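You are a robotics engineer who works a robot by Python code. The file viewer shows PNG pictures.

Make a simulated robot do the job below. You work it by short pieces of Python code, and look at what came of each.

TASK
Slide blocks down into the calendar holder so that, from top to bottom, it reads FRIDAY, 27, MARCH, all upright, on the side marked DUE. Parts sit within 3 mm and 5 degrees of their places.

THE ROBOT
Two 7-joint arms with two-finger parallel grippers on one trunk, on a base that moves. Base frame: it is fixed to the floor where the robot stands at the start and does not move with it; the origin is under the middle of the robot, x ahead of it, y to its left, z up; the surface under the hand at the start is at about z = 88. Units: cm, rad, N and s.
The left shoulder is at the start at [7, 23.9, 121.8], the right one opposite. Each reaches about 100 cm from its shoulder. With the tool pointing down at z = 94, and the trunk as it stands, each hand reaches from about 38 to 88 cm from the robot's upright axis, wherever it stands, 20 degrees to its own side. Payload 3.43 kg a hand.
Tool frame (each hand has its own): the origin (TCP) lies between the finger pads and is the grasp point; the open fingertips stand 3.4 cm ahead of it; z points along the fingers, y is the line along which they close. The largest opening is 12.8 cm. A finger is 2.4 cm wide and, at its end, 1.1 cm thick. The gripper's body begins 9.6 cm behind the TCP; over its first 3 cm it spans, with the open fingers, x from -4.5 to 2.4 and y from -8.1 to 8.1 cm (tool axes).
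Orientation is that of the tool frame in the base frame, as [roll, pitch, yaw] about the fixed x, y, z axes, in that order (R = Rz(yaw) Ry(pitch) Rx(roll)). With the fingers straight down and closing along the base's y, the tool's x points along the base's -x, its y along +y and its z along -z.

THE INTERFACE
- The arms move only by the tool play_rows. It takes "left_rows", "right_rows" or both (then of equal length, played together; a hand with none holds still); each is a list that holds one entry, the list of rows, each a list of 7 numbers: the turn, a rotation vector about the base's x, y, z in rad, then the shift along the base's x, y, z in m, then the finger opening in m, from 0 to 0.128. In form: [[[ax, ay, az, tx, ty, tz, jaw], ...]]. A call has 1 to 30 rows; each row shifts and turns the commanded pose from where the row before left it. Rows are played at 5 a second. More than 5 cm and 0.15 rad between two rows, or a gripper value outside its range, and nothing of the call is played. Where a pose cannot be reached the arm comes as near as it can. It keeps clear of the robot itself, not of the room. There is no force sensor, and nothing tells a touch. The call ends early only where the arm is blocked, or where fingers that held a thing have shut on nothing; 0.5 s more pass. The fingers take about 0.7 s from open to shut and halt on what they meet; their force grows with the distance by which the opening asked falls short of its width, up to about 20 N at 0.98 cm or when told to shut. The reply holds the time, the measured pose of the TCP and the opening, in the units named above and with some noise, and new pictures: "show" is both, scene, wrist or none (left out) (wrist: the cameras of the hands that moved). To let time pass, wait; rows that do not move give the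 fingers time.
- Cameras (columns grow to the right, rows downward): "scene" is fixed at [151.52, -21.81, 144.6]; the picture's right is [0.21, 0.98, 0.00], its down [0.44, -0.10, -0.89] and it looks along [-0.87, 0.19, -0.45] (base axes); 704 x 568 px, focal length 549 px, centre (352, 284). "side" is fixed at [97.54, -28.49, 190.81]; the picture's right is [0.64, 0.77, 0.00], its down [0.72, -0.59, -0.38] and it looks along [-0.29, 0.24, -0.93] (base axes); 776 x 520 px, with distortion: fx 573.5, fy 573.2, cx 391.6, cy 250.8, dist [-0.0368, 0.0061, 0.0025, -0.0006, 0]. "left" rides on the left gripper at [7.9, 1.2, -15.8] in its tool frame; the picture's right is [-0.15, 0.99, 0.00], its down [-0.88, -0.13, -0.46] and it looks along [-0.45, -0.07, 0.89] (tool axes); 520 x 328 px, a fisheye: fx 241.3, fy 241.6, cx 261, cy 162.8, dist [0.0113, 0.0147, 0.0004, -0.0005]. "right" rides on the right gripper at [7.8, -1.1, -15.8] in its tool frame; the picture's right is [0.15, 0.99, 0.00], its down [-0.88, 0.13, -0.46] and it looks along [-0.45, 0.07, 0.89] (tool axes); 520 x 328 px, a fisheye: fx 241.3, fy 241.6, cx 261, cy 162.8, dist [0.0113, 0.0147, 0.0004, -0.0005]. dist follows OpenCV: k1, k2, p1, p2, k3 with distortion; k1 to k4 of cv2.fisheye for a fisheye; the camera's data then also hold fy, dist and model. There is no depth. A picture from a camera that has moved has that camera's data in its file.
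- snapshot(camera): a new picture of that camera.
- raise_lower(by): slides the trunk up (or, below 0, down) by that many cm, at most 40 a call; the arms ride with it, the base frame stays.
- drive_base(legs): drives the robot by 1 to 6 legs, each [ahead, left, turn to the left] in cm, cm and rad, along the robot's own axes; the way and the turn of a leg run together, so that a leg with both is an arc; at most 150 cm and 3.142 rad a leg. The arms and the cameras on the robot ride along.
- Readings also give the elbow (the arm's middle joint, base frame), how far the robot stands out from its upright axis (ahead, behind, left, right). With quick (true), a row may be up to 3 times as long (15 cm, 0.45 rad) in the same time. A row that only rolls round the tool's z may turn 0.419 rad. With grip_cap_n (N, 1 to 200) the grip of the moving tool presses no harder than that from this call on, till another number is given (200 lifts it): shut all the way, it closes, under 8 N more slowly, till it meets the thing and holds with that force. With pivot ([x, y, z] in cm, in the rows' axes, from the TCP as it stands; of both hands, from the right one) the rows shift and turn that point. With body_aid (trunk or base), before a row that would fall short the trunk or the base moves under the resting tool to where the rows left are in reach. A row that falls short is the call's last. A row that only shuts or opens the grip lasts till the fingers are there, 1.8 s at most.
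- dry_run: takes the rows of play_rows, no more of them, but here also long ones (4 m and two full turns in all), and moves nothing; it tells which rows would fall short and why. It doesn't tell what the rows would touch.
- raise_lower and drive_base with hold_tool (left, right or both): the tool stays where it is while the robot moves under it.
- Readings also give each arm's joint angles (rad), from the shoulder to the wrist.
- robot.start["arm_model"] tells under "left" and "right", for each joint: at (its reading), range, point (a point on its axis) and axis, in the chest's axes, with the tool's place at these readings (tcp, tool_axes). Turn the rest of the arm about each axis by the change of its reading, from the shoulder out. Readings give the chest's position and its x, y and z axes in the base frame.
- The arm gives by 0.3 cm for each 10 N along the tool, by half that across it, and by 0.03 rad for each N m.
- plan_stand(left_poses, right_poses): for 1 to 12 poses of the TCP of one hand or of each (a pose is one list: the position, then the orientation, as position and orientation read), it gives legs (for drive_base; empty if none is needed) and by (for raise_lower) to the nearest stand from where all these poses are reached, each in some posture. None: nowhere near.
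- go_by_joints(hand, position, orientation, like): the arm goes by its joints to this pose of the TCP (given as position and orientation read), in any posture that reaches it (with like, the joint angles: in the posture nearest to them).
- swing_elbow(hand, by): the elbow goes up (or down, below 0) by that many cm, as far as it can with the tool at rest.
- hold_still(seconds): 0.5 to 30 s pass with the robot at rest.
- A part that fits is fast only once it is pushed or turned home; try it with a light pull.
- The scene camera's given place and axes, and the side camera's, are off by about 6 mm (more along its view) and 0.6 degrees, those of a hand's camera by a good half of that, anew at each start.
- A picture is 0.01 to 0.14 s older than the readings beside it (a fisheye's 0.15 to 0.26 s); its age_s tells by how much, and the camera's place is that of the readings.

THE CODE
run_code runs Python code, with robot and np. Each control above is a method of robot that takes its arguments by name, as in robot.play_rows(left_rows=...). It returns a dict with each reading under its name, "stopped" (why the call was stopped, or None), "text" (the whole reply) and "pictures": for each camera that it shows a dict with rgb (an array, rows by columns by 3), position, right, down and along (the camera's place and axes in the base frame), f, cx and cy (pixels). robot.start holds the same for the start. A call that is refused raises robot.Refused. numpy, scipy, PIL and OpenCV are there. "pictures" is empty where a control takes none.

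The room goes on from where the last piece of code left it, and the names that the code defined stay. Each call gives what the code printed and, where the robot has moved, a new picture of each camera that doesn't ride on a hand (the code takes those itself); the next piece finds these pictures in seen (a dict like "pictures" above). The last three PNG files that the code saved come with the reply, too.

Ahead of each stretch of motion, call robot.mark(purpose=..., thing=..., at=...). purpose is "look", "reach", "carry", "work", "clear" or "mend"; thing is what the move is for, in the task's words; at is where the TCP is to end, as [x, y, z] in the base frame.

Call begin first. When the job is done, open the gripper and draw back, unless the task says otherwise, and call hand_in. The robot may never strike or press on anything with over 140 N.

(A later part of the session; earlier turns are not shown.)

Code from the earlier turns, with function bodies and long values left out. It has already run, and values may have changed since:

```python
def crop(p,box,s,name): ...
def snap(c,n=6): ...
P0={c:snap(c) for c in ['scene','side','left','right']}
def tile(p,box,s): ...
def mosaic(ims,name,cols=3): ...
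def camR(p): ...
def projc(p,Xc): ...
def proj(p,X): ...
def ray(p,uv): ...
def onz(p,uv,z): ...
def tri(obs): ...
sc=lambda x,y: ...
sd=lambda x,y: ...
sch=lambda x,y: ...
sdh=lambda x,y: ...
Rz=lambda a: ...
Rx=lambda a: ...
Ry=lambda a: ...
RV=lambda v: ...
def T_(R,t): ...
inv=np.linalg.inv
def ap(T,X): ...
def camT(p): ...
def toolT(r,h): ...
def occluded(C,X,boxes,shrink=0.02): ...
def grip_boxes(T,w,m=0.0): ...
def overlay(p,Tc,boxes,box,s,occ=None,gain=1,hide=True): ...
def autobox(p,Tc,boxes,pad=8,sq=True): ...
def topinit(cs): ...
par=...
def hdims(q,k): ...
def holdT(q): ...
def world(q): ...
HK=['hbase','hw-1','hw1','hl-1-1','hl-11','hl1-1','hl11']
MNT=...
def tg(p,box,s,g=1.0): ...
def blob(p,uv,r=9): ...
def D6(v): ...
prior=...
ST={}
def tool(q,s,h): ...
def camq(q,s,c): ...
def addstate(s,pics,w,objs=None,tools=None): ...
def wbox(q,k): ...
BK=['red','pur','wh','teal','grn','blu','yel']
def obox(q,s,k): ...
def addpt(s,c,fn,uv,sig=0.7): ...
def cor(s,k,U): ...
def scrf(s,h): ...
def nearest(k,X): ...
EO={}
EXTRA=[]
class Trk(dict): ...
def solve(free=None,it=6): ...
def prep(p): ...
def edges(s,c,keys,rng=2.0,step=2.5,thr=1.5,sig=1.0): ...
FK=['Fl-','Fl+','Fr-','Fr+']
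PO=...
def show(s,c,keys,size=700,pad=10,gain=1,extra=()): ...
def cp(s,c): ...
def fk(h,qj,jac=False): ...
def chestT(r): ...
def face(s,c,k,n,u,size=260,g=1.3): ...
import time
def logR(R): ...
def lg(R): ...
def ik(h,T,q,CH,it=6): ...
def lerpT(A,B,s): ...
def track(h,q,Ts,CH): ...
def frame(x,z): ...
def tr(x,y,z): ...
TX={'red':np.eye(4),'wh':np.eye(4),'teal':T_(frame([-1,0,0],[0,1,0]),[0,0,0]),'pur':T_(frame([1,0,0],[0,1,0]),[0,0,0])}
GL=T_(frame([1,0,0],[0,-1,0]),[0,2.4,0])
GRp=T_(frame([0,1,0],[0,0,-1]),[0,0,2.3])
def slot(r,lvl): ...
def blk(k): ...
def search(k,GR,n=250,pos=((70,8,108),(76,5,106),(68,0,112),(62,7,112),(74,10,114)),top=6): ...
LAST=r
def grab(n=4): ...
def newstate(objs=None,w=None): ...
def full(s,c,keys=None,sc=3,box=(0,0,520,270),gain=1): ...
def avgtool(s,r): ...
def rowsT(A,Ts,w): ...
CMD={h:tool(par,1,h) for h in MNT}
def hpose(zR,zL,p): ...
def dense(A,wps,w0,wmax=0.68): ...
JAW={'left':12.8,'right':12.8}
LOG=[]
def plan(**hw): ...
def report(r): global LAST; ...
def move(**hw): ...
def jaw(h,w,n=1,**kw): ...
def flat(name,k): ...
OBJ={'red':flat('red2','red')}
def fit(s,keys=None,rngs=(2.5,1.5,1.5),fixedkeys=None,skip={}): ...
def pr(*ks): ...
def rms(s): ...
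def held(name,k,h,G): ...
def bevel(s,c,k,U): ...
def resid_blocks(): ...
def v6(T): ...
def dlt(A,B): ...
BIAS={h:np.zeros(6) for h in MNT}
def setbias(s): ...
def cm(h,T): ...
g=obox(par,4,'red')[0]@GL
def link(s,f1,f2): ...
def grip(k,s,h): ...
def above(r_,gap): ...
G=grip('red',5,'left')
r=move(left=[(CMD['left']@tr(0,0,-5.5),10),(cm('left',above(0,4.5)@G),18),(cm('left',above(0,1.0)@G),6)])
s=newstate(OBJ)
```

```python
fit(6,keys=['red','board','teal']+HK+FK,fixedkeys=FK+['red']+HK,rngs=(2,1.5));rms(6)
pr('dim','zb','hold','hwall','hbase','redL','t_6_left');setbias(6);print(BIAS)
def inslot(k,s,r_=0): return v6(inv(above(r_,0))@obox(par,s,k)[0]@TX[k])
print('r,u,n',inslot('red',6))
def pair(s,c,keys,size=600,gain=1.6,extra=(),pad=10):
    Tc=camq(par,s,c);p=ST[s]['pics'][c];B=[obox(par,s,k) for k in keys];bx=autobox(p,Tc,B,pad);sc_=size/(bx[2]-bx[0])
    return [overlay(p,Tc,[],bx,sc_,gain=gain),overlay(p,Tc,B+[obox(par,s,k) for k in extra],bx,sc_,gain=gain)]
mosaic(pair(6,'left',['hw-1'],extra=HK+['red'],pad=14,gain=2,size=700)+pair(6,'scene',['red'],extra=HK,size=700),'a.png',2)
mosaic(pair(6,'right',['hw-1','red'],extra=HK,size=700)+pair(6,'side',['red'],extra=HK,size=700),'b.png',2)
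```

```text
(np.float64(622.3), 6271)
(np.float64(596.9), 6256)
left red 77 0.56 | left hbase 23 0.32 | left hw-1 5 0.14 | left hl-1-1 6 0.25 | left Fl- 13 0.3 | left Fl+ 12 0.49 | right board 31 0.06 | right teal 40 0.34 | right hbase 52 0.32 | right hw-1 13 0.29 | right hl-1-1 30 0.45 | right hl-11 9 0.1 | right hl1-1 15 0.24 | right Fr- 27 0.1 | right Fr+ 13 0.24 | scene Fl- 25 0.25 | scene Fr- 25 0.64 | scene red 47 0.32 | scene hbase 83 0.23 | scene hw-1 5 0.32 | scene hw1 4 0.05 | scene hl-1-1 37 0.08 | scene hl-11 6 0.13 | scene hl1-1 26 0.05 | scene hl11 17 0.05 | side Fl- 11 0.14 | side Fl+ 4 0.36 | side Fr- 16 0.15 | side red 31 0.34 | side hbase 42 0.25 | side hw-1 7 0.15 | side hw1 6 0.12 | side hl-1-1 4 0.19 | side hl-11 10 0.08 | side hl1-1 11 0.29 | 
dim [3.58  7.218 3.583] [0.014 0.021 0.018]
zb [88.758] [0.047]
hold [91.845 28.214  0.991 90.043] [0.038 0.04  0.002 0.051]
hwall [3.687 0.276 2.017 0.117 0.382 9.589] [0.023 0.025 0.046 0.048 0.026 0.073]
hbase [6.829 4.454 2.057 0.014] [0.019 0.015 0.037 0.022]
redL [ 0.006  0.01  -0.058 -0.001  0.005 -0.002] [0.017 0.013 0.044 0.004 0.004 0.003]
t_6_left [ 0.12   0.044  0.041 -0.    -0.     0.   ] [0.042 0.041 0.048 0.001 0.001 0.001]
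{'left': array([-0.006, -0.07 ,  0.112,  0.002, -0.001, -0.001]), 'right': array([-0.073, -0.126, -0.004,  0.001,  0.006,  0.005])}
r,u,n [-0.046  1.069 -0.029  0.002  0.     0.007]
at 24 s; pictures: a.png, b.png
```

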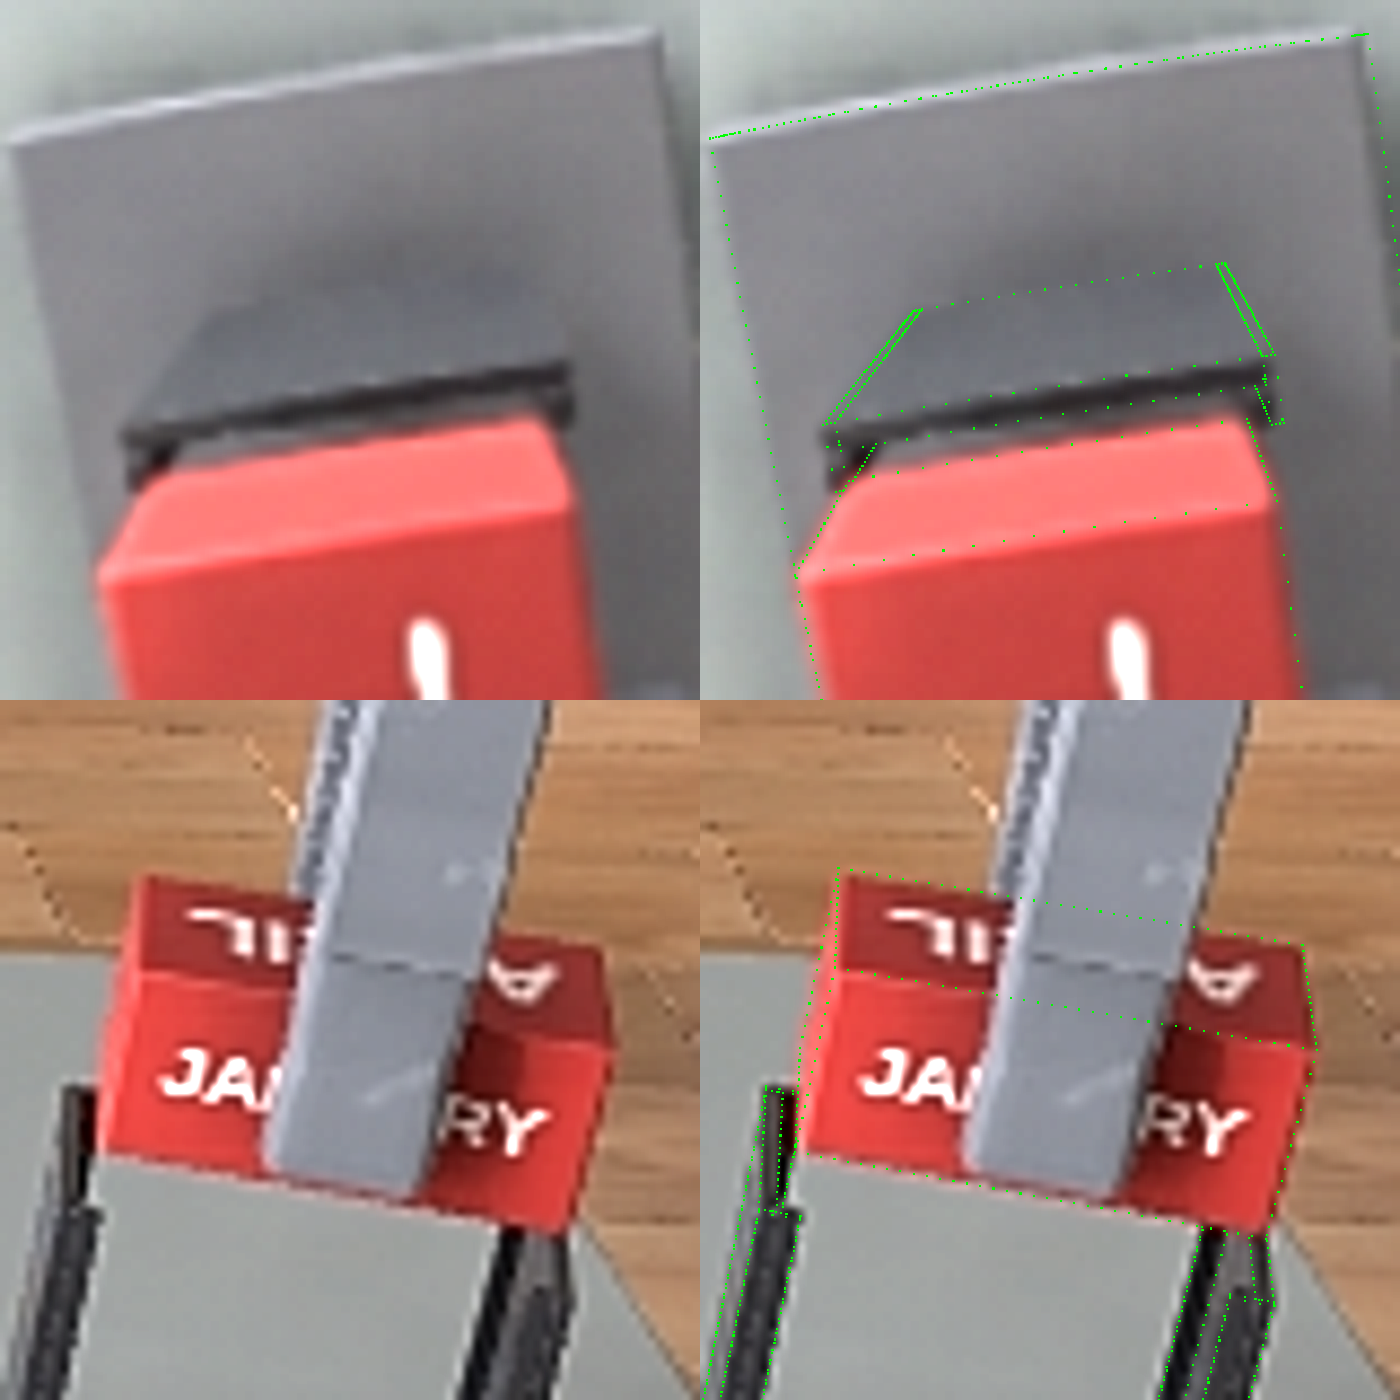

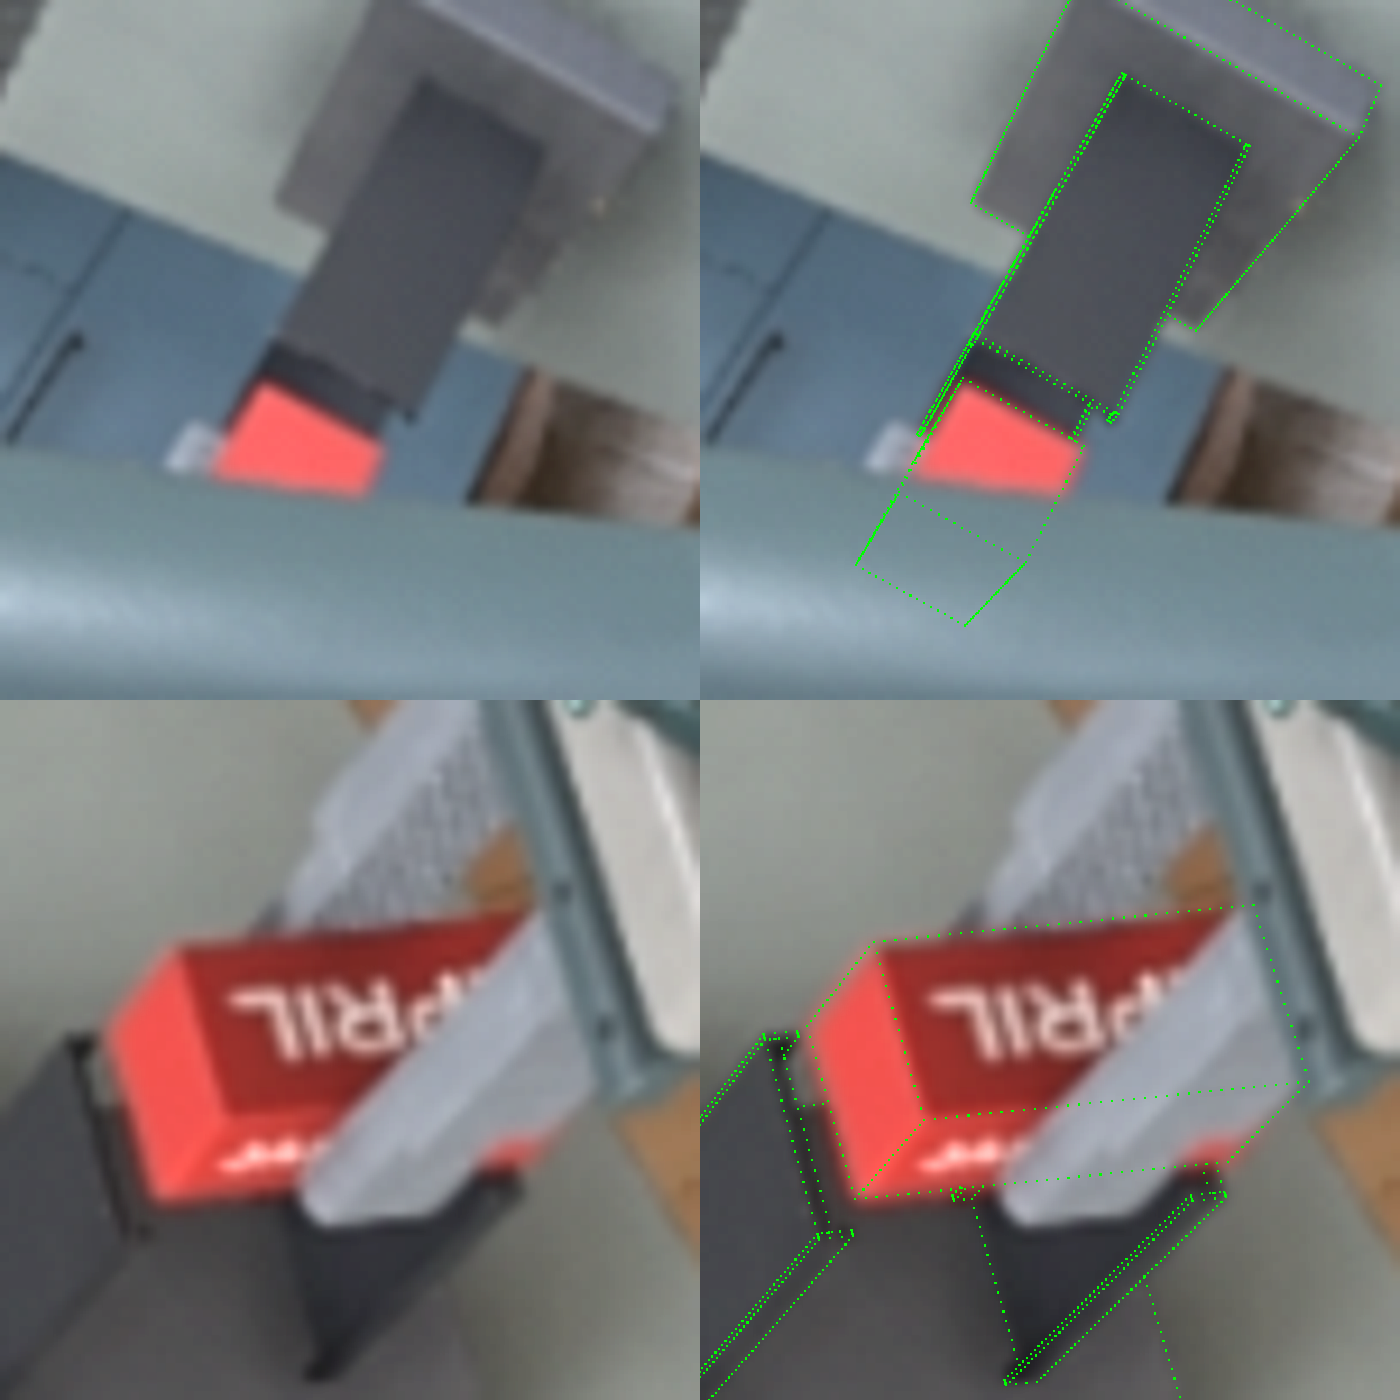

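```python
G=grip('red',6,'left');OFF=tr(-0.02,0,-0.025)
r=move(left=[(cm('left',above(0,0.6)@OFF@G),2.5),(cm('left',above(0,-1.2)@OFF@G),2.5)])
s=newstate(OBJ);avgtool(s,LAST)
for rng in(2,1.5):
    for c in P0: edges(s,c,['red']+HK+(FK[:2] if c!='right' else ['board','teal']),rng)
    solve(free=['t_%d_left'%s,'t_%d_right'%s])
print('r,u,n',inslot('red',s));rms(s)
mosaic(pair(s,'left',['hw-1','red'],extra=HK,pad=14,gain=2,size=700)+pair(s,'scene',['red'],extra=HK,size=700),'a.png',2)
```

```text
rows 8
t 25.5 stopped None chest [17.67, 7.04, 121.75]
left pos [ 91.9   28.12 102.57] err [ 0.013 -0.157  0.118] [ 0.002 -0.002  0.   ] w 3.53 q [1.88, 0.419, -2.066, 1.182, -1.173, 1.353, -1.503] elb [63.07, 45.55, 132.57]
right pos [ 77.9    3.42 107.96] err [-0.067  0.063  0.008] [0.002 0.005 0.004] w 9.48 q [1.653, 0.553, -1.482, 2.072, -1.909, 1.337, -2.84] elb [62.1, -37.13, 125.08]
r,u,n [ 0.014 -1.225 -0.037  0.001  0.001 -0.001]
scene red 42 0.26 | scene hbase 83 0.23 | scene hw-1 7 0.11 | scene hw1 5 0.06 | scene hl-1-1 37 0.08 | scene hl1-1 28 0.06 | scene hl11 12 0.06 | scene Fl- 24 0.61 | side red 18 0.32 | side hbase 43 0.3 | side hw-1 11 0.17 | side hl-11 10 0.09 | side hl1-1 9 0.31 | side Fl- 9 0.26 | left red 61 0.79 | left hbase 25 0.42 | left hw-1 19 0.37 | left Fl- 13 0.33 | left Fl+ 11 0.37 | right hbase 54 0.32 | right hw-1 13 0.15 | right hl-1-1 30 0.47 | right hl-11 9 0.12 | right hl1-1 9 0.14 | right board 31 0.07 | right teal 38 0.3 | side Fl+ 4 0.2 |
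at 25 s; pictures: scene, side, a.png
```

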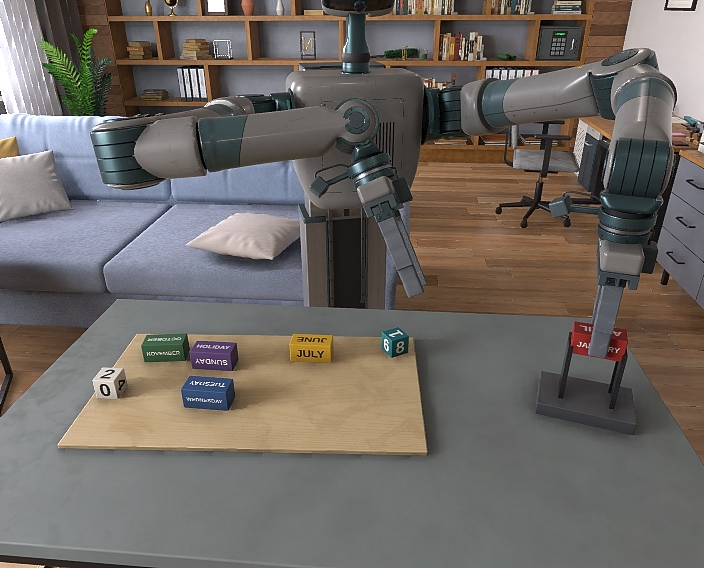

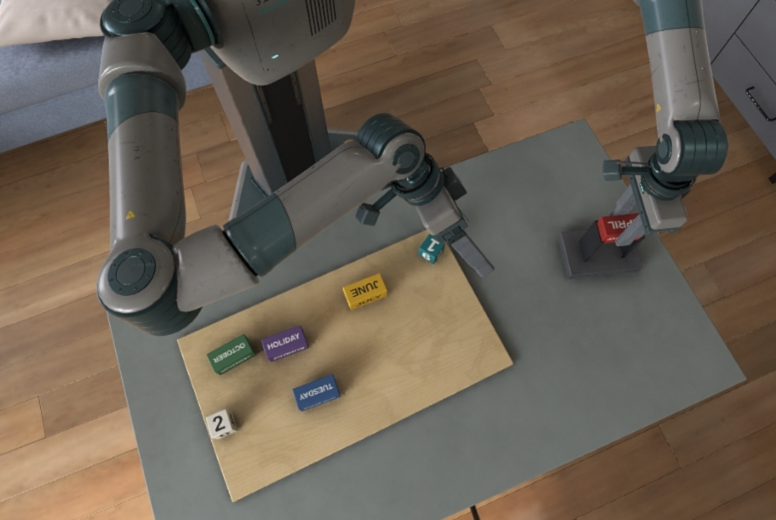

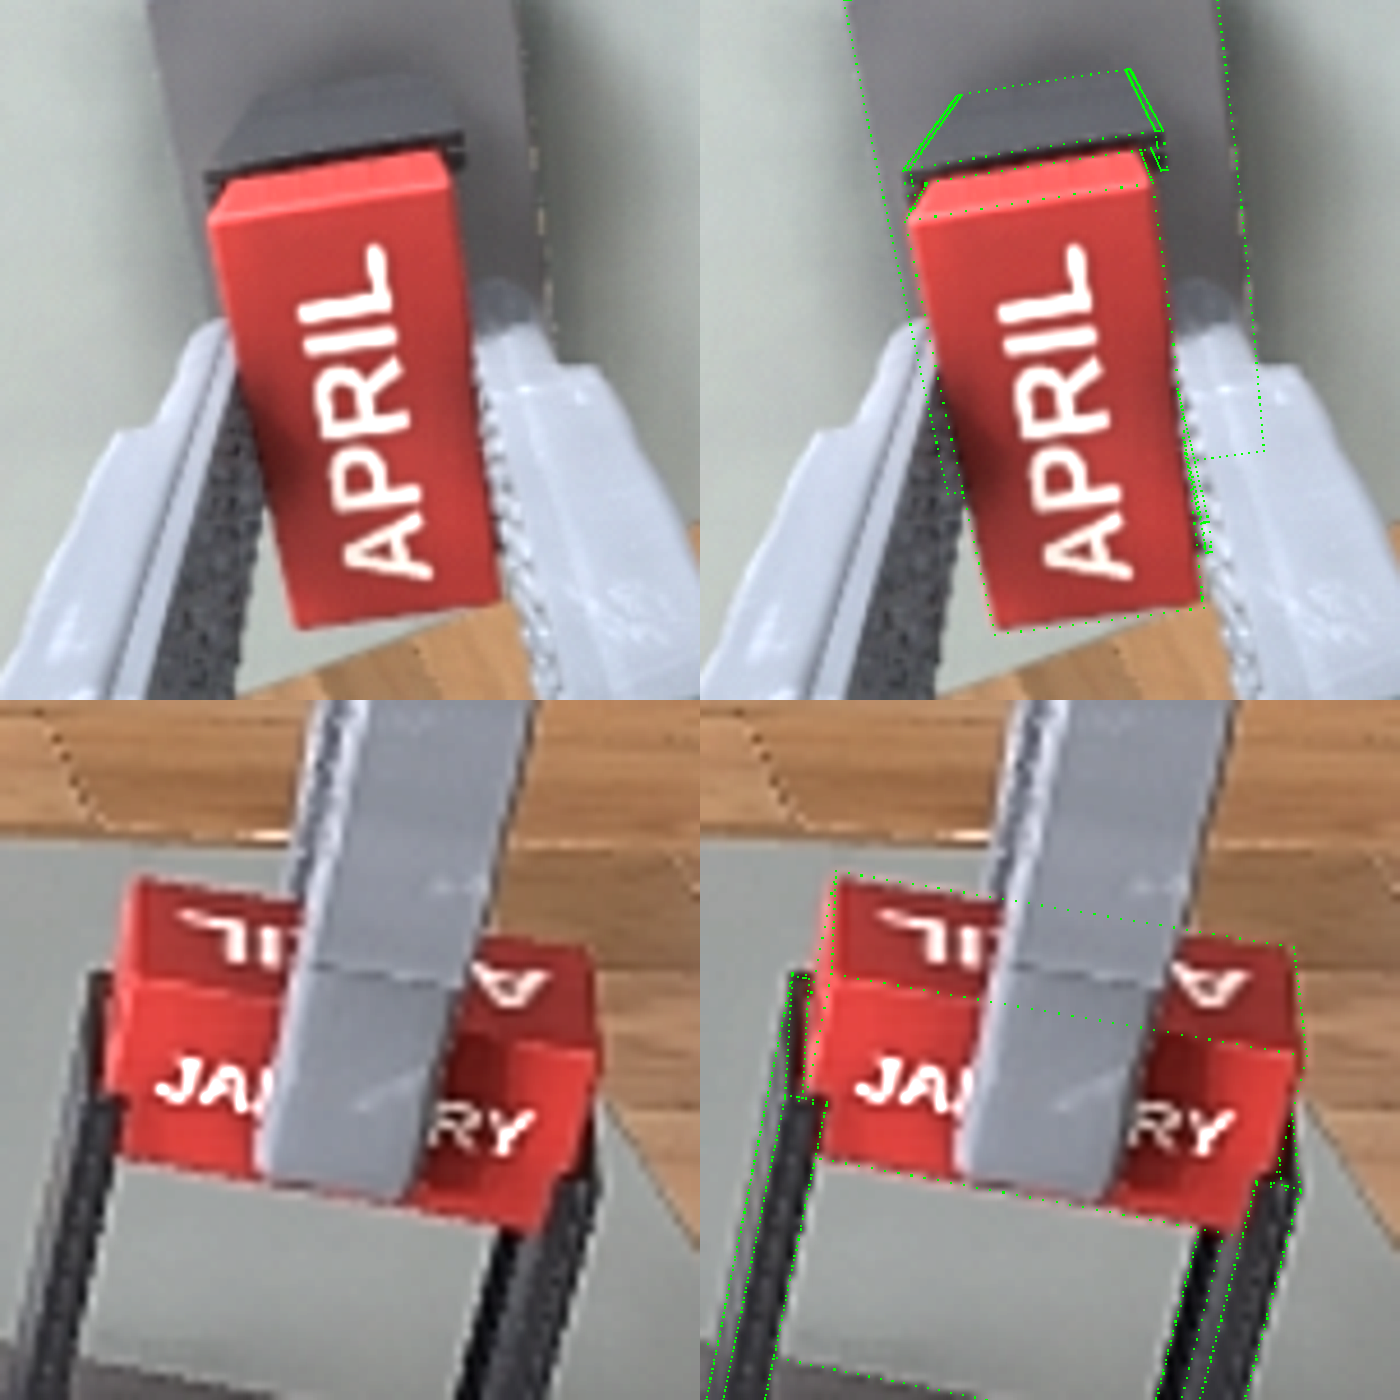

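```python
setbias(7)
r=move(left=[(cm('left',slot(0,0)@tr(0,1.0,-0.02)@G),6),(cm('left',slot(0,0)@tr(0,0.0,-0.02)@G),2.5)])
s=newstate(OBJ);avgtool(s,LAST)
def quick(s,keys,free=()):
    for rng in(2,1.5):
        for c in P0: edges(s,c,keys+HK+(FK[:2] if c!='right' else ['board']),rng)
        solve(free=['t_%d_left'%s,'t_%d_right'%s]+list(free))
quick(s,['red'])
print('r,u,n',v6(inv(slot(0,0))@obox(par,s,'red')[0]));rms(s)
mosaic(pair(s,'left',['hw-1','red'],extra=HK,pad=14,gain=2,size=700)+pair(s,'scene',['red']+HK,size=700),'a.png',2)
```

```text
rows 12
t 28.0 stopped None chest [17.67, 6.97, 121.88]
left pos [91.88 28.28 94.37] err [-0.002 -0.019  0.282] [ 0.002 -0.005  0.001] w 3.53 q [1.773, 0.414, -2.103, 1.187, -1.222, 1.23, -1.489] elb [63.88, 45.51, 128.51]
right pos [ 77.9    3.4  107.96] err [-0.067  0.043  0.008] [0.002 0.005 0.004] w 9.48 q [1.651, 0.553, -1.482, 2.073, -1.913, 1.337, -2.84] elb [62.1, -37.13, 125.08]
r,u,n [-0.007  0.187 -0.022  0.002 -0.     0.001]
scene red 31 0.24 | scene hbase 70 0.29 | scene hw-1 4 0.44 | scene hw1 4 0.16 | scene hl-1-1 37 0.11 | scene hl-11 7 0.18 | scene hl1-1 35 0.06 | scene hl11 11 0.06 | scene Fl- 22 0.47 | side red 5 0.46 | side hbase 54 0.3 | side hw-1 8 0.19 | side hl-1-1 8 0.25 | side hl-11 6 0.07 | side Fl- 9 0.26 | left red 14 0.97 | left hbase 21 0.25 | left hw-1 18 0.15 | left hl-1-1 14 0.08 | left hl-11 6 1.04 | left hl1-1 12 0.11 | left Fl- 13 0.26 | left Fl+ 11 0.43 | right hbase 53 0.36 | right hw-1 13 0.08 | right hl-1-1 26 0.43 | right hl-11 4 0.64 | right board 31 0.08 |
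at 28 s; pictures: scene, side, a.png
```

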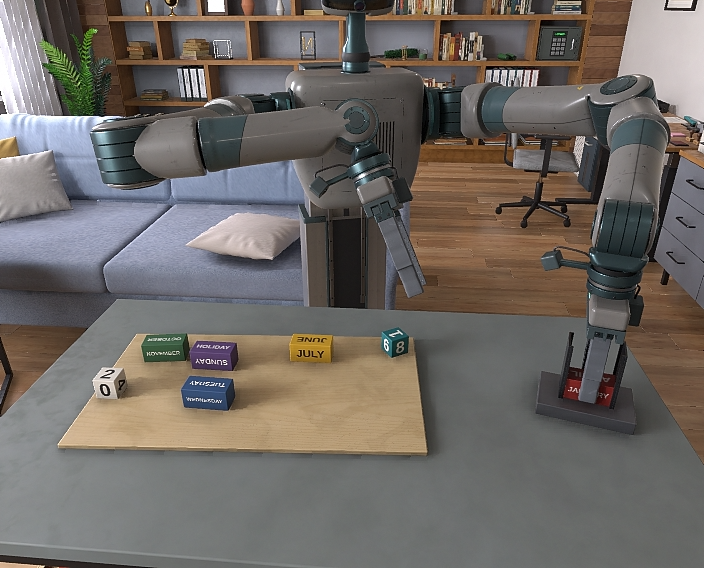

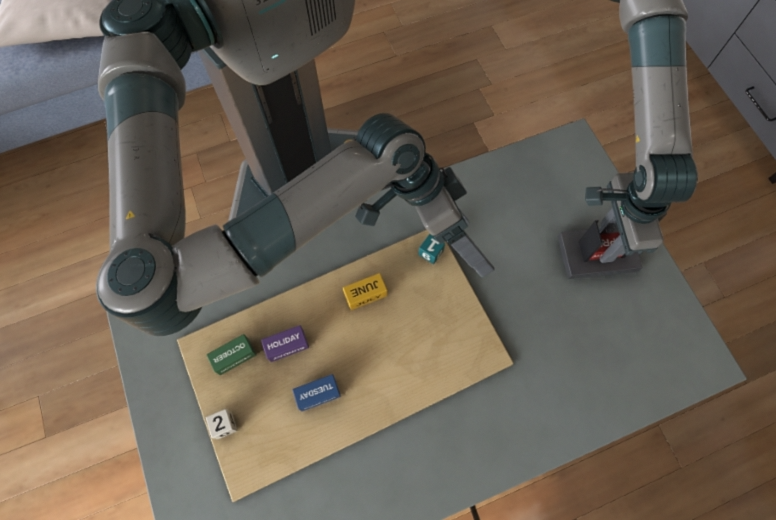

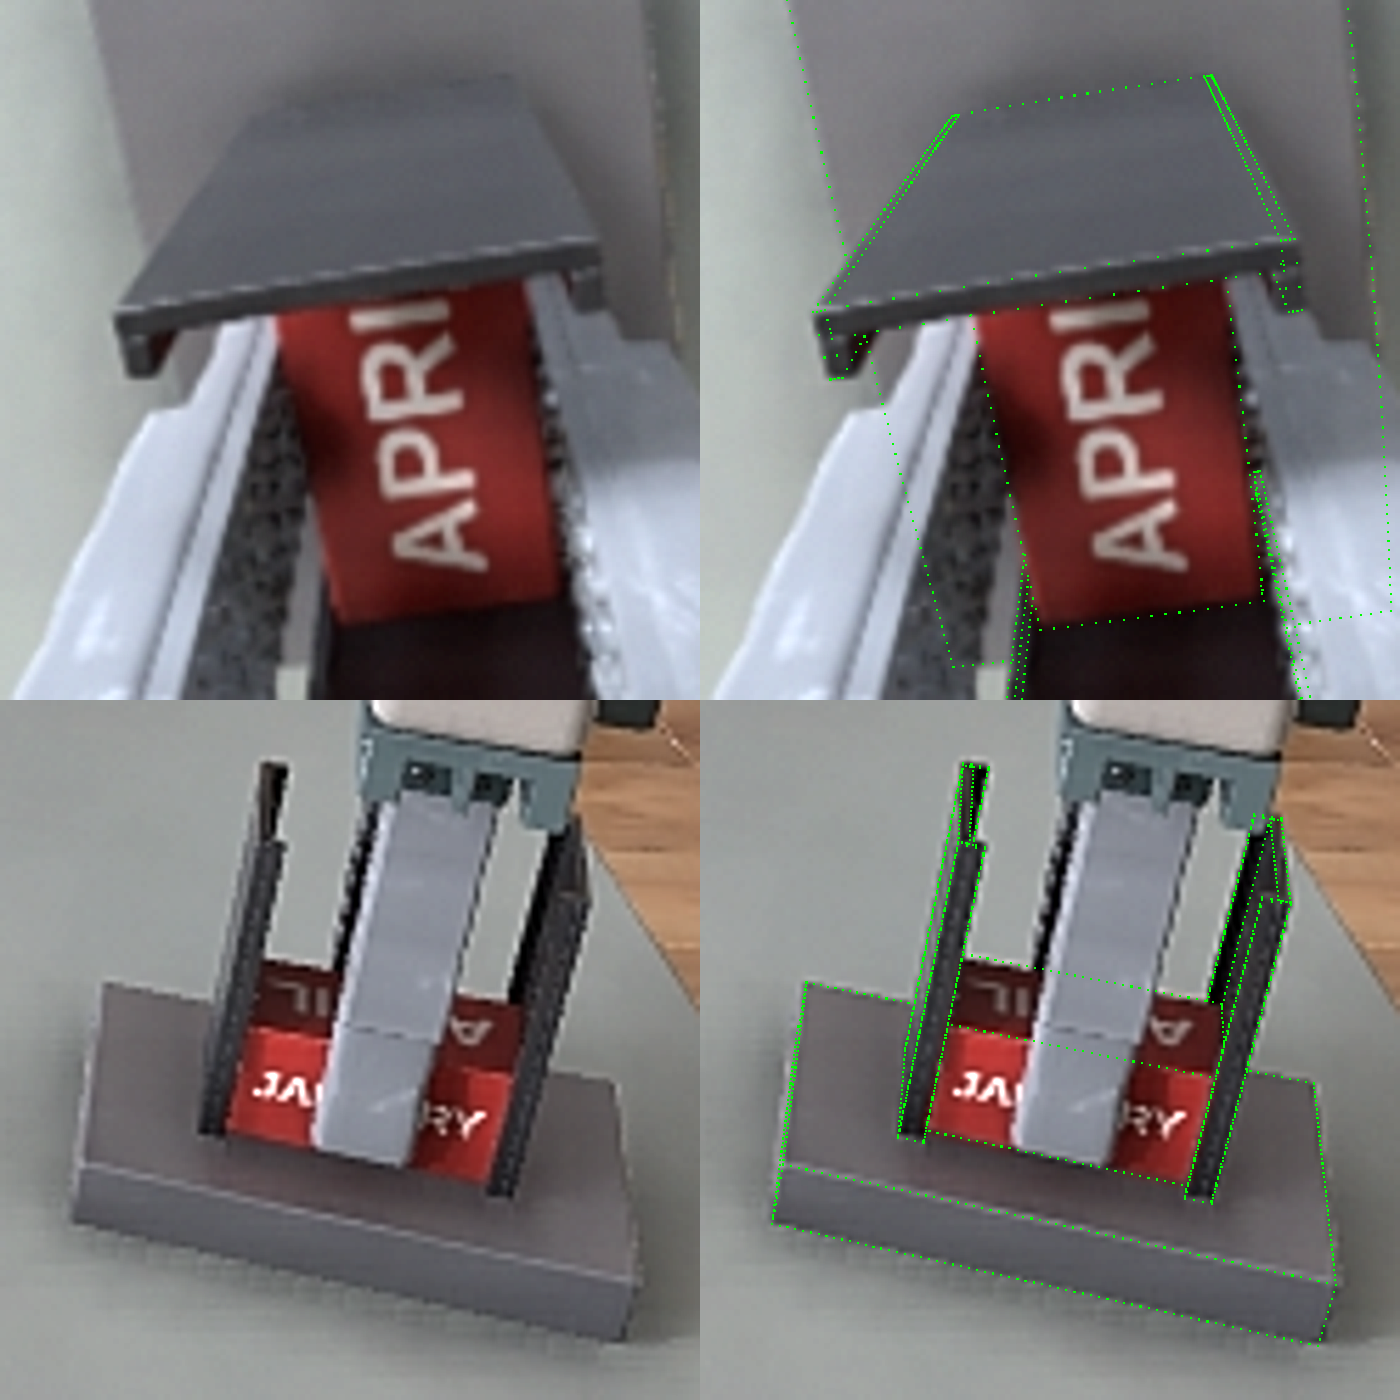

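```python
def placed(name,k,r_,lvl):
    par[name]=np.zeros(6);prior[name]=(np.zeros(6),np.array([.2,.3,.2,.02,.03,.02]))
    return lambda q,s:(holdT(q)@T_(frame([-1,0,0],[0,1,0]),[-r_,0,q['dim'][0]*(lvl+0.5)])@D6(q[name])@inv(TX[k]),hdims(q,k))
up=tr(0,0,11)@CMD['left']
robot.mark(purpose='clear',thing='MARCH block',at=CMD['left'][:3,3].round(1).tolist())
r=jaw('left',6.0);OBJ['red']=placed('redP','red',0,0)
GL7=tr(-0.2,0,0)@GL
gl=blk('teal')@GL7;gr=blk('wh')@GRp
robot.mark(purpose='reach',thing='7 block (left hand), 2 block (right hand)',at=gl[:3,3].round(1).tolist())
r=move(left=[(tr(0,0,12)@CMD['left'],13),(lerpT(tr(0,0,12)@CMD['left'],tr(0,0,11)@gl,0.35),18),(cm('left',tr(0,0,5)@gl),18)],right=[(cm('right',tr(0,0,8)@gr),18,6.0),(cm('right',tr(0,0,5)@gr),8)])
s=newstate(OBJ);avgtool(s,LAST)
mosaic([full(s,c) for c in MNT],'a.png',1)
```

```text
t 28.6 stopped None chest [17.68, 6.98, 121.87]
left pos [91.81 28.24 94.12] err [-0.072 -0.059  0.032] [-0.001 -0.    -0.001] w 6.01 q [1.77, 0.412, -2.103, 1.183, -1.22, 1.23, -1.489] elb [63.91, 45.62, 128.23]
right pos [ 77.92   3.41 107.94] err [-0.047  0.053 -0.012] [0.002 0.005 0.004] w 9.48 q [1.651, 0.553, -1.482, 2.073, -1.913, 1.337, -2.84] elb [62.1, -37.13, 125.08]
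rows 19
t 33.8 stopped None chest [17.59, 6.78, 121.68]
left pos [71.46  3.32 97.92] err [-0.068 -0.084  0.057] [ 0.    -0.004  0.003] w 6.01 q [1.899, 0.155, -1.988, 1.761, -1.302, 1.164, -1.382] elb [64.98, 34.41, 134.36]
right pos [ 72.8  -44.66  97.99] err [-0.103  0.085  0.135] [-0.002 -0.001  0.005] w 6.12 q [1.534, 1.251, -1.52, 1.714, -1.585, 1.58, -2.395] elb [40.92, -56.43, 121.11]
at 34 s; pictures: scene, side, a.png
```

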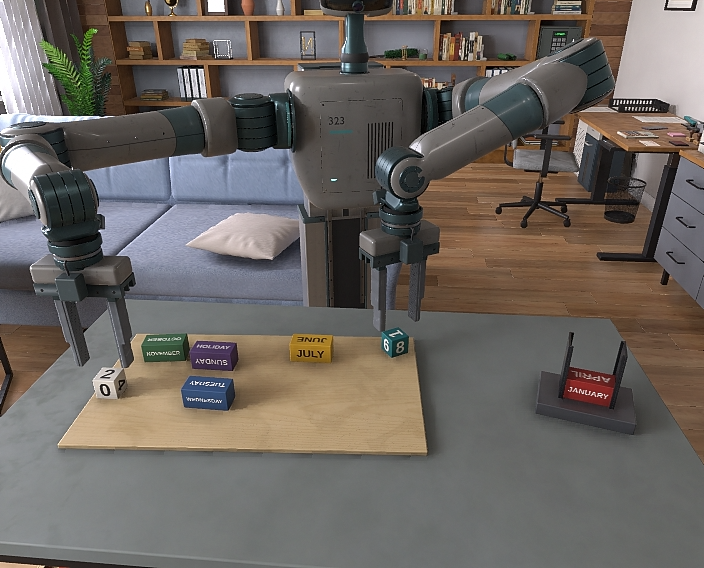

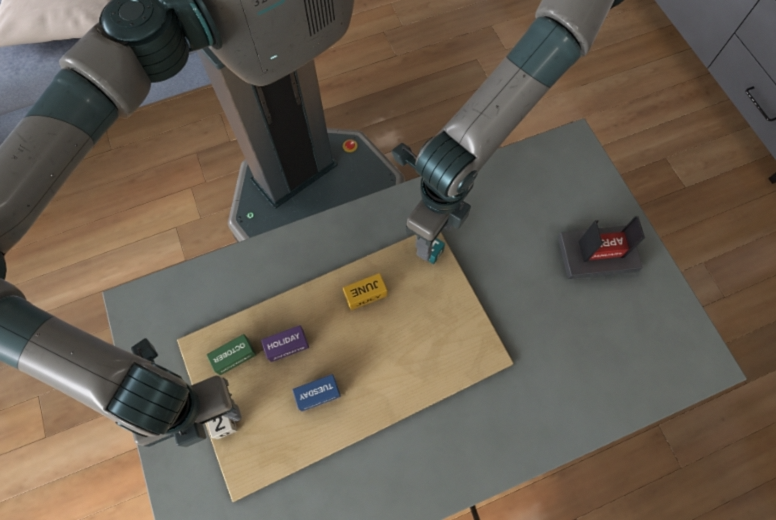

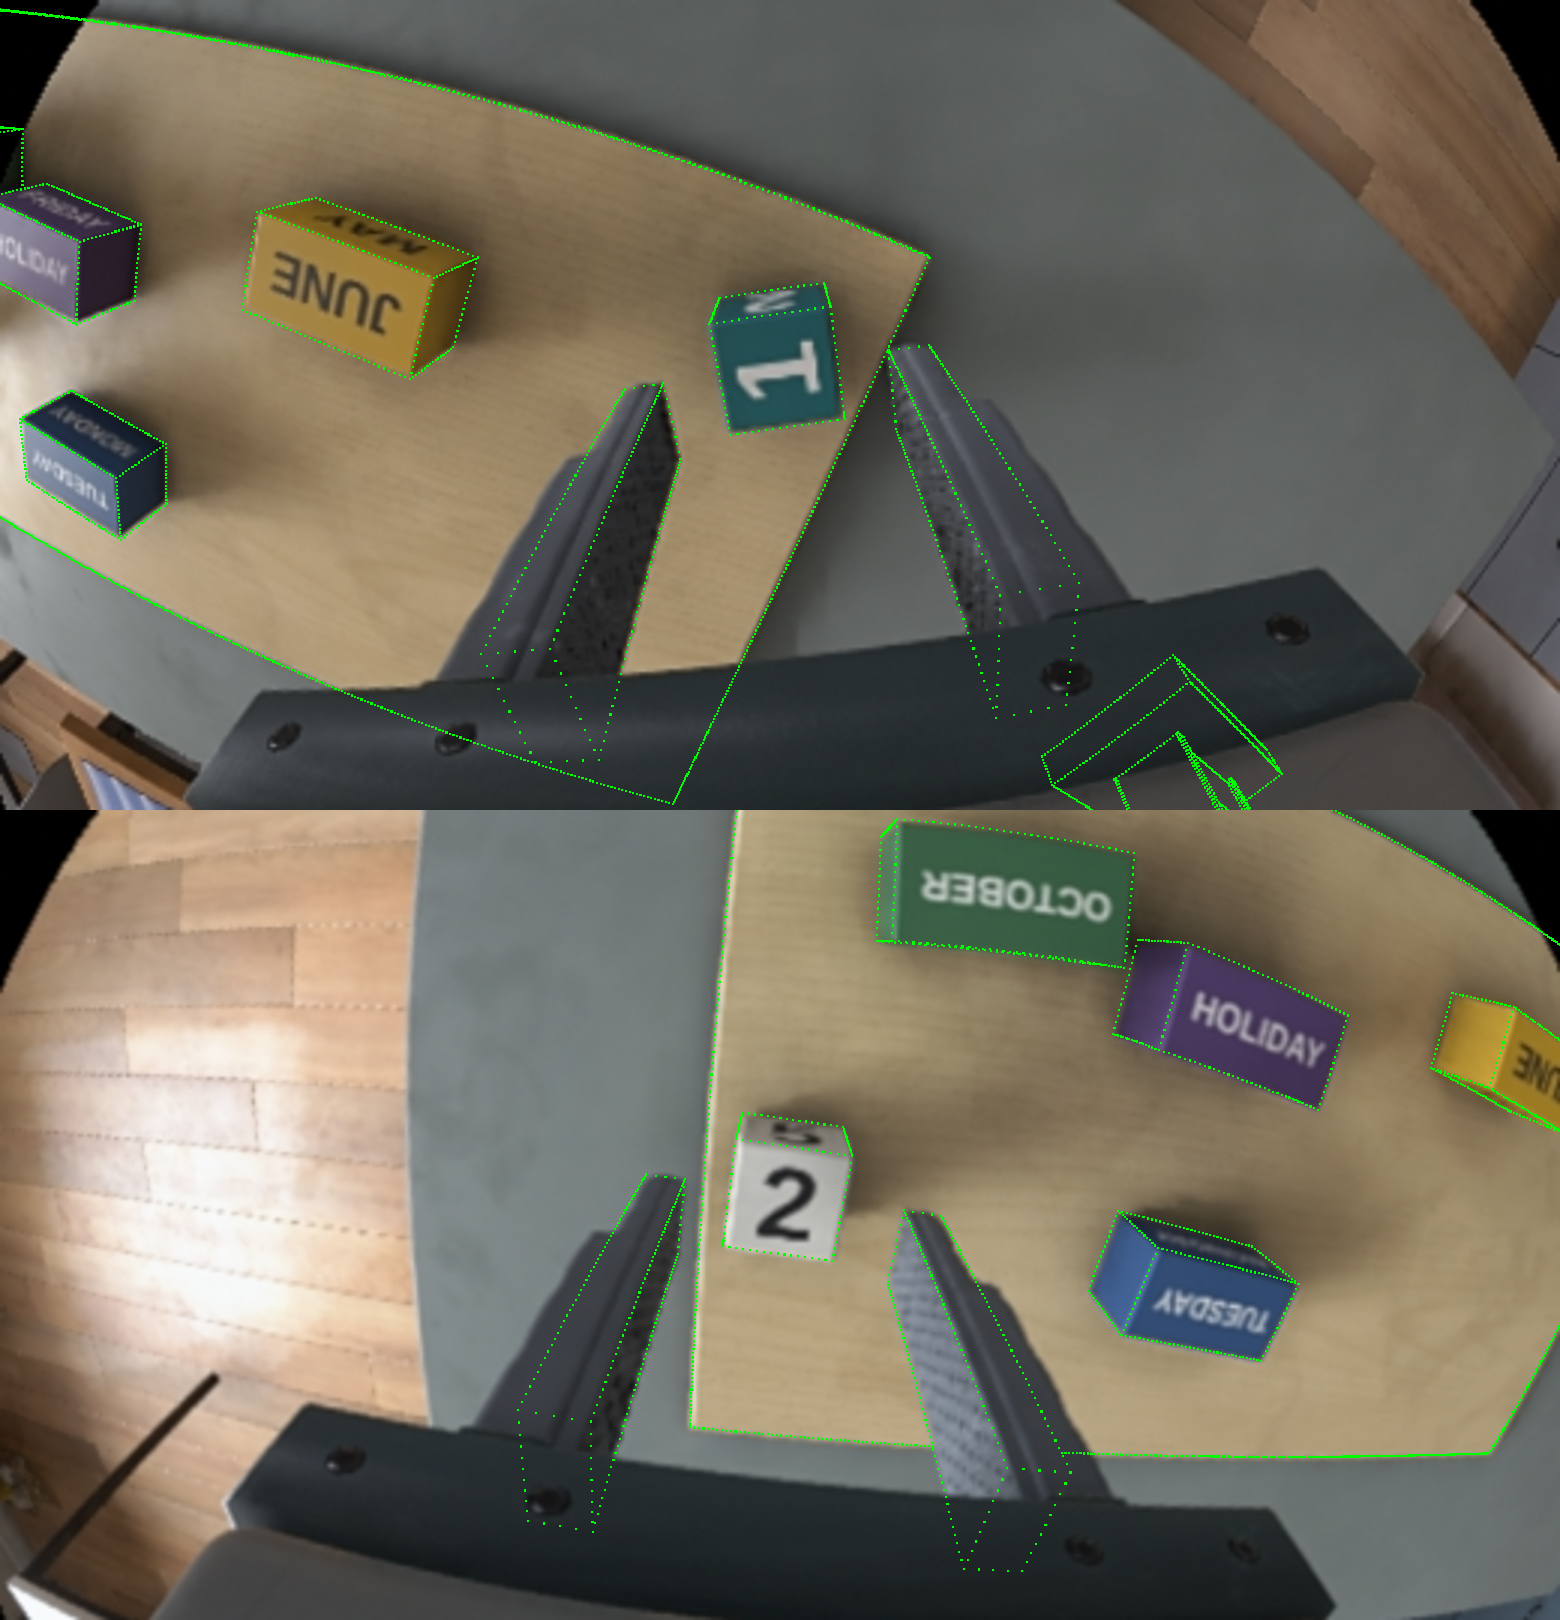

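```python
t=time.time()
fit(9,fixedkeys=FK+['red'],skip={'side':FK},rngs=(2,1.5));rms(9);print(time.time()-t)
pr('dim','zb','hold','hwall','redP','teal','wh','pur','grn');setbias(9);print(BIAS)
gl=blk('teal')@GL7;gr=blk('wh')@GRp
print(v6(inv(gl)@tool(par,9,'left')),v6(inv(gr)@tool(par,9,'right')))
r=move(left=[(cm('left',gl),6)],right=[(cm('right',gr),6)])
s=newstate(OBJ);avgtool(s,LAST)
mosaic(pair(s,'left',['teal'],extra=FK[:2],pad=30,gain=1.3,size=500)+pair(s,'right',['wh'],extra=FK[2:],pad=30,gain=1,size=500),'a.png',2)
```

```text
(np.float64(827.6), 8472)
(np.float64(799.9), 8451)
left pur 50 0.25 | left teal 60 0.3 | left blu 71 0.36 | left yel 113 0.28 | left board 25 0.22 | left Fl- 26 0.3 | left Fl+ 21 0.46 | right pur 86 0.26 | right wh 58 0.24 | right grn 54 0.44 | right blu 93 0.39 | right yel 39 0.57 | right board 48 0.11 | right Fr- 27 0.14 | right Fr+ 27 0.29 | scene Fl- 21 0.2 | scene Fl+ 21 0.21 | scene Fr- 23 0.25 | scene Fr+ 9 0.25 | scene red 56 0.29 | side red 23 0.28 | 
4.39195442199707
dim [3.582 7.203 3.58 ] [0.012 0.018 0.014]
zb [88.778] [0.042]
hold [91.86  28.23   0.991 90.088] [0.031 0.032 0.002 0.044]
hwall [3.707 0.261 2.087 0.056 0.406 9.563] [0.017 0.018 0.03  0.032 0.02  0.043]
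redP [ 0.037  0.105 -0.032  0.013 -0.002 -0.001] [0.067 0.06  0.07  0.013 0.019 0.015]
teal [71.332  3.263  0.271] [0.026 0.026 0.006]
wh [ 72.847 -44.882   1.281] [0.046 0.055 0.012]
pur [ 68.529 -28.482   1.255] [0.035 0.043 0.005]
grn [ 64.119 -36.935   1.41 ] [0.042 0.05  0.008]
{'left': array([-0.016, -0.008,  0.162, -0.   , -0.003,  0.003]), 'right': array([-0.038, -0.048,  0.024,  0.   , -0.   ,  0.005])}
[-0.009  0.08  -5.056  0.003 -0.    -0.005] [ 0.008  0.092 -5.01  -0.001 -0.006 -0.004]
rows 8
t 35.7 stopped None chest [17.59, 6.77, 121.65]
left pos [71.57  3.44 92.93] err [0.029 0.116 0.123] [ 0.001 -0.003  0.001] w 6.01 q [1.822, 0.138, -2.032, 1.747, -1.381, 1.119, -1.367] elb [65.91, 33.58, 130.83]
right pos [ 72.82 -44.88  92.92] err [-0.065 -0.045  0.075] [ 0.003 -0.006  0.   ] w 6.12 q [1.482, 1.246, -1.585, 1.705, -1.616, 1.468, -2.386] elb [40.63, -56.46, 120.15]
at 36 s; pictures: scene, side, a.png
```

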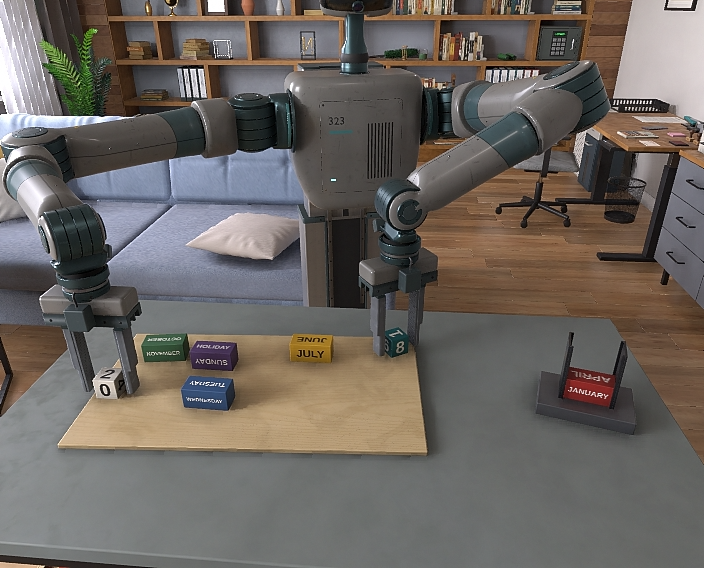

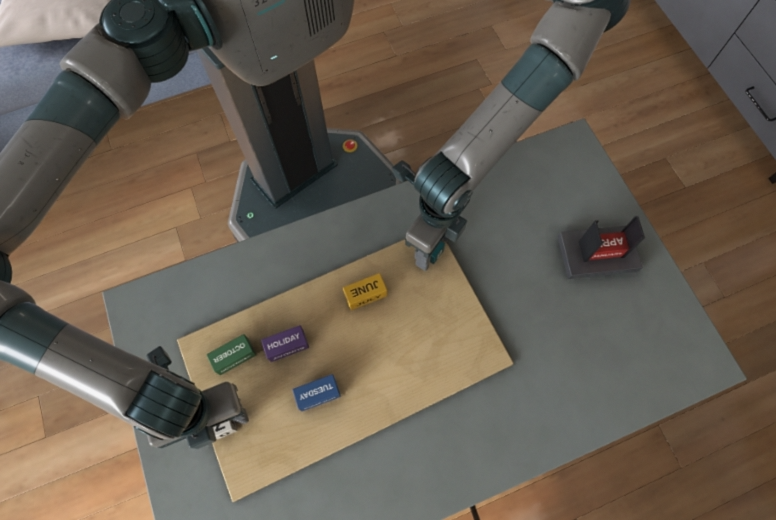

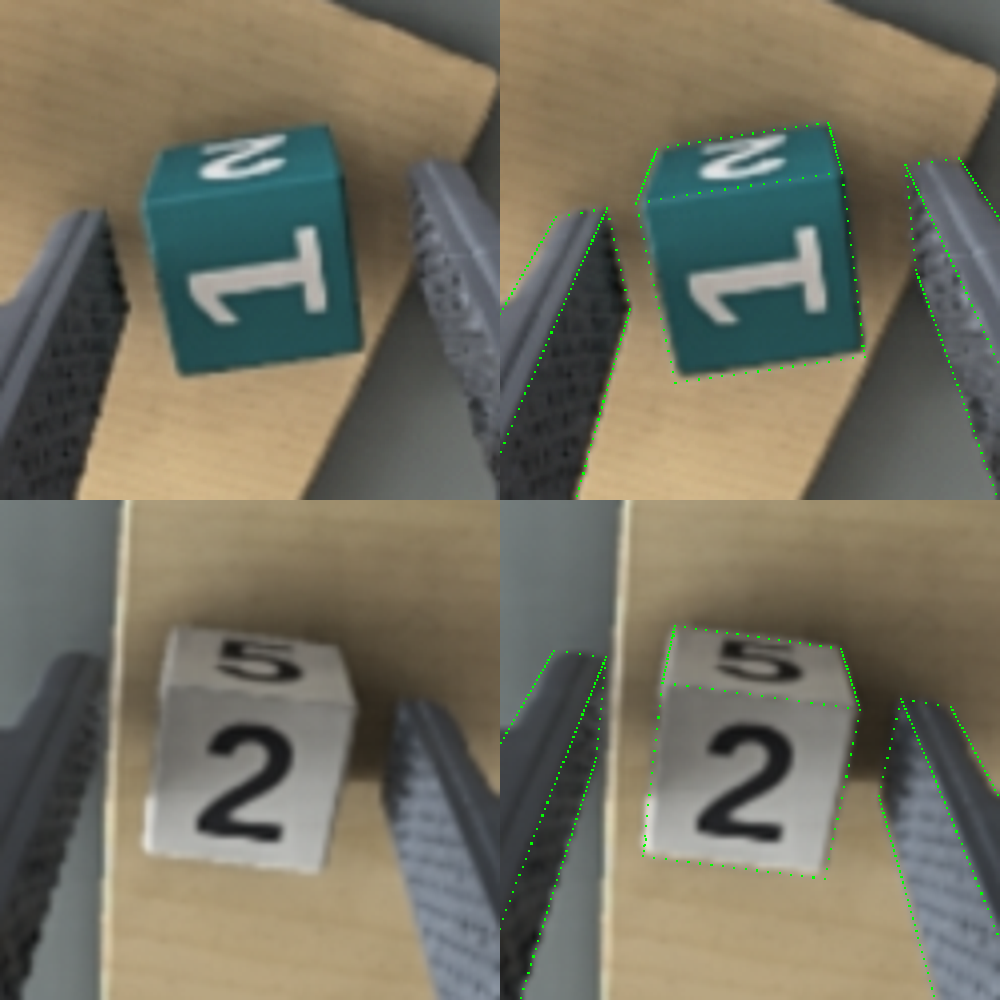

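```python
prior['hwall']=(np.array([3.69,0.28,1.89,0.25,0.38,9.6]),np.array([.1,.05,.1,.01,.1,.3]))
fit(10,fixedkeys=FK,skip={'side':FK},rngs=(2,1.5));setbias(10)
R7=1.84
robot.mark(purpose='carry',thing='7 block (left hand), 2 block (right hand)',at=(slot(R7,1)@GL7)[:3,3].round(1).tolist())
r=robot.play_rows(left_rows=[[[0]*7]],right_rows=[[[0]*7]]);JAW.update(left=0,right=0);report(r)
assert 3.3<r['left_width']<3.8 and 3.3<r['right_width']<3.8
OBJ['teal']=held('tealL','teal','left',GL7);OBJ['wh']=held('whR','wh','right',GRp)
def linkpick(s,k,f,h):
    def e(q):
        Ti=inv(tool(q,s,h));return dlt(Ti@f(q,s)[0],Ti@obox(q,s,k)[0])[[0,2,4]]/np.array([.04,.03,.004])
    EXTRA.append(e)
linkpick(10,'teal',OBJ['teal'],'left');linkpick(10,'wh',OBJ['wh'],'right');solve(free=['tealL','whR']);pr('tealL','whR')
G=grip('teal',10,'left');HW=hpose([0.4,0.36,-0.84],[-0.16,-0.86,-0.47],[79,2,105])
r=move(left=[(tr(0,0,5)@CMD['left'],12),(cm('left',above(R7,4.0)@tr(7,0,0)@G),18),(cm('left',above(R7,3.5)@G),12),(cm('left',above(R7,0.8)@G),6)],
       right=[(tr(0,0,7)@CMD['right'],12),(HW@GRp,18)])
s=newstate(OBJ);avgtool(s,LAST)
mosaic([full(s,c,['teal','wh','red']+FK+HK,gain=1.5) for c in MNT],'a.png',1)
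```

```text
(np.float64(903.1), 9299)
(np.float64(890.7), 9288)
t 36.5 stopped None chest [17.59, 6.76, 121.65]
left pos [71.52  3.42 92.94] err [-0.021  0.096  0.133] [ 0.003 -0.     0.001] w 3.49 q [1.822, 0.136, -2.032, 1.747, -1.379, 1.121, -1.367] elb [65.91, 33.58, 130.83]
right pos [ 72.85 -44.92  92.92] err [-0.035 -0.085  0.075] [ 0.005 -0.006  0.   ] w 3.52 q [1.482, 1.246, -1.583, 1.702, -1.614, 1.47, -2.389] elb [41.04, -56.48, 120.03]
tealL [ 0.01  -0.     0.062  0.    -0.002  0.   ] [0.04  0.03  0.03  0.004 0.004 0.004]
whR [ 0.018  0.     0.055 -0.     0.004 -0.   ] [0.04  0.03  0.03  0.004 0.004 0.004]
rows 20
t 41.7 stopped None chest [17.6, 6.98, 121.62]
left pos [ 90.97  26.85 104.44] err [-0.033  0.051 -0.044] [ 0.011  0.002 -0.002] w 3.49 q [1.913, 0.407, -2.065, 1.206, -1.15, 1.374, -1.473] elb [62.61, 45.51, 134.03]
right pos [ 78.02   1.14 107.  ] err [-0.058 -0.03   0.063] [-0.003  0.003  0.004] w 3.52 q [1.592, 0.641, -1.436, 2.072, -1.864, 1.258, 0.173] elb [60.07, -39.8, 122.97]
at 42 s; pictures: scene, side, a.png
```

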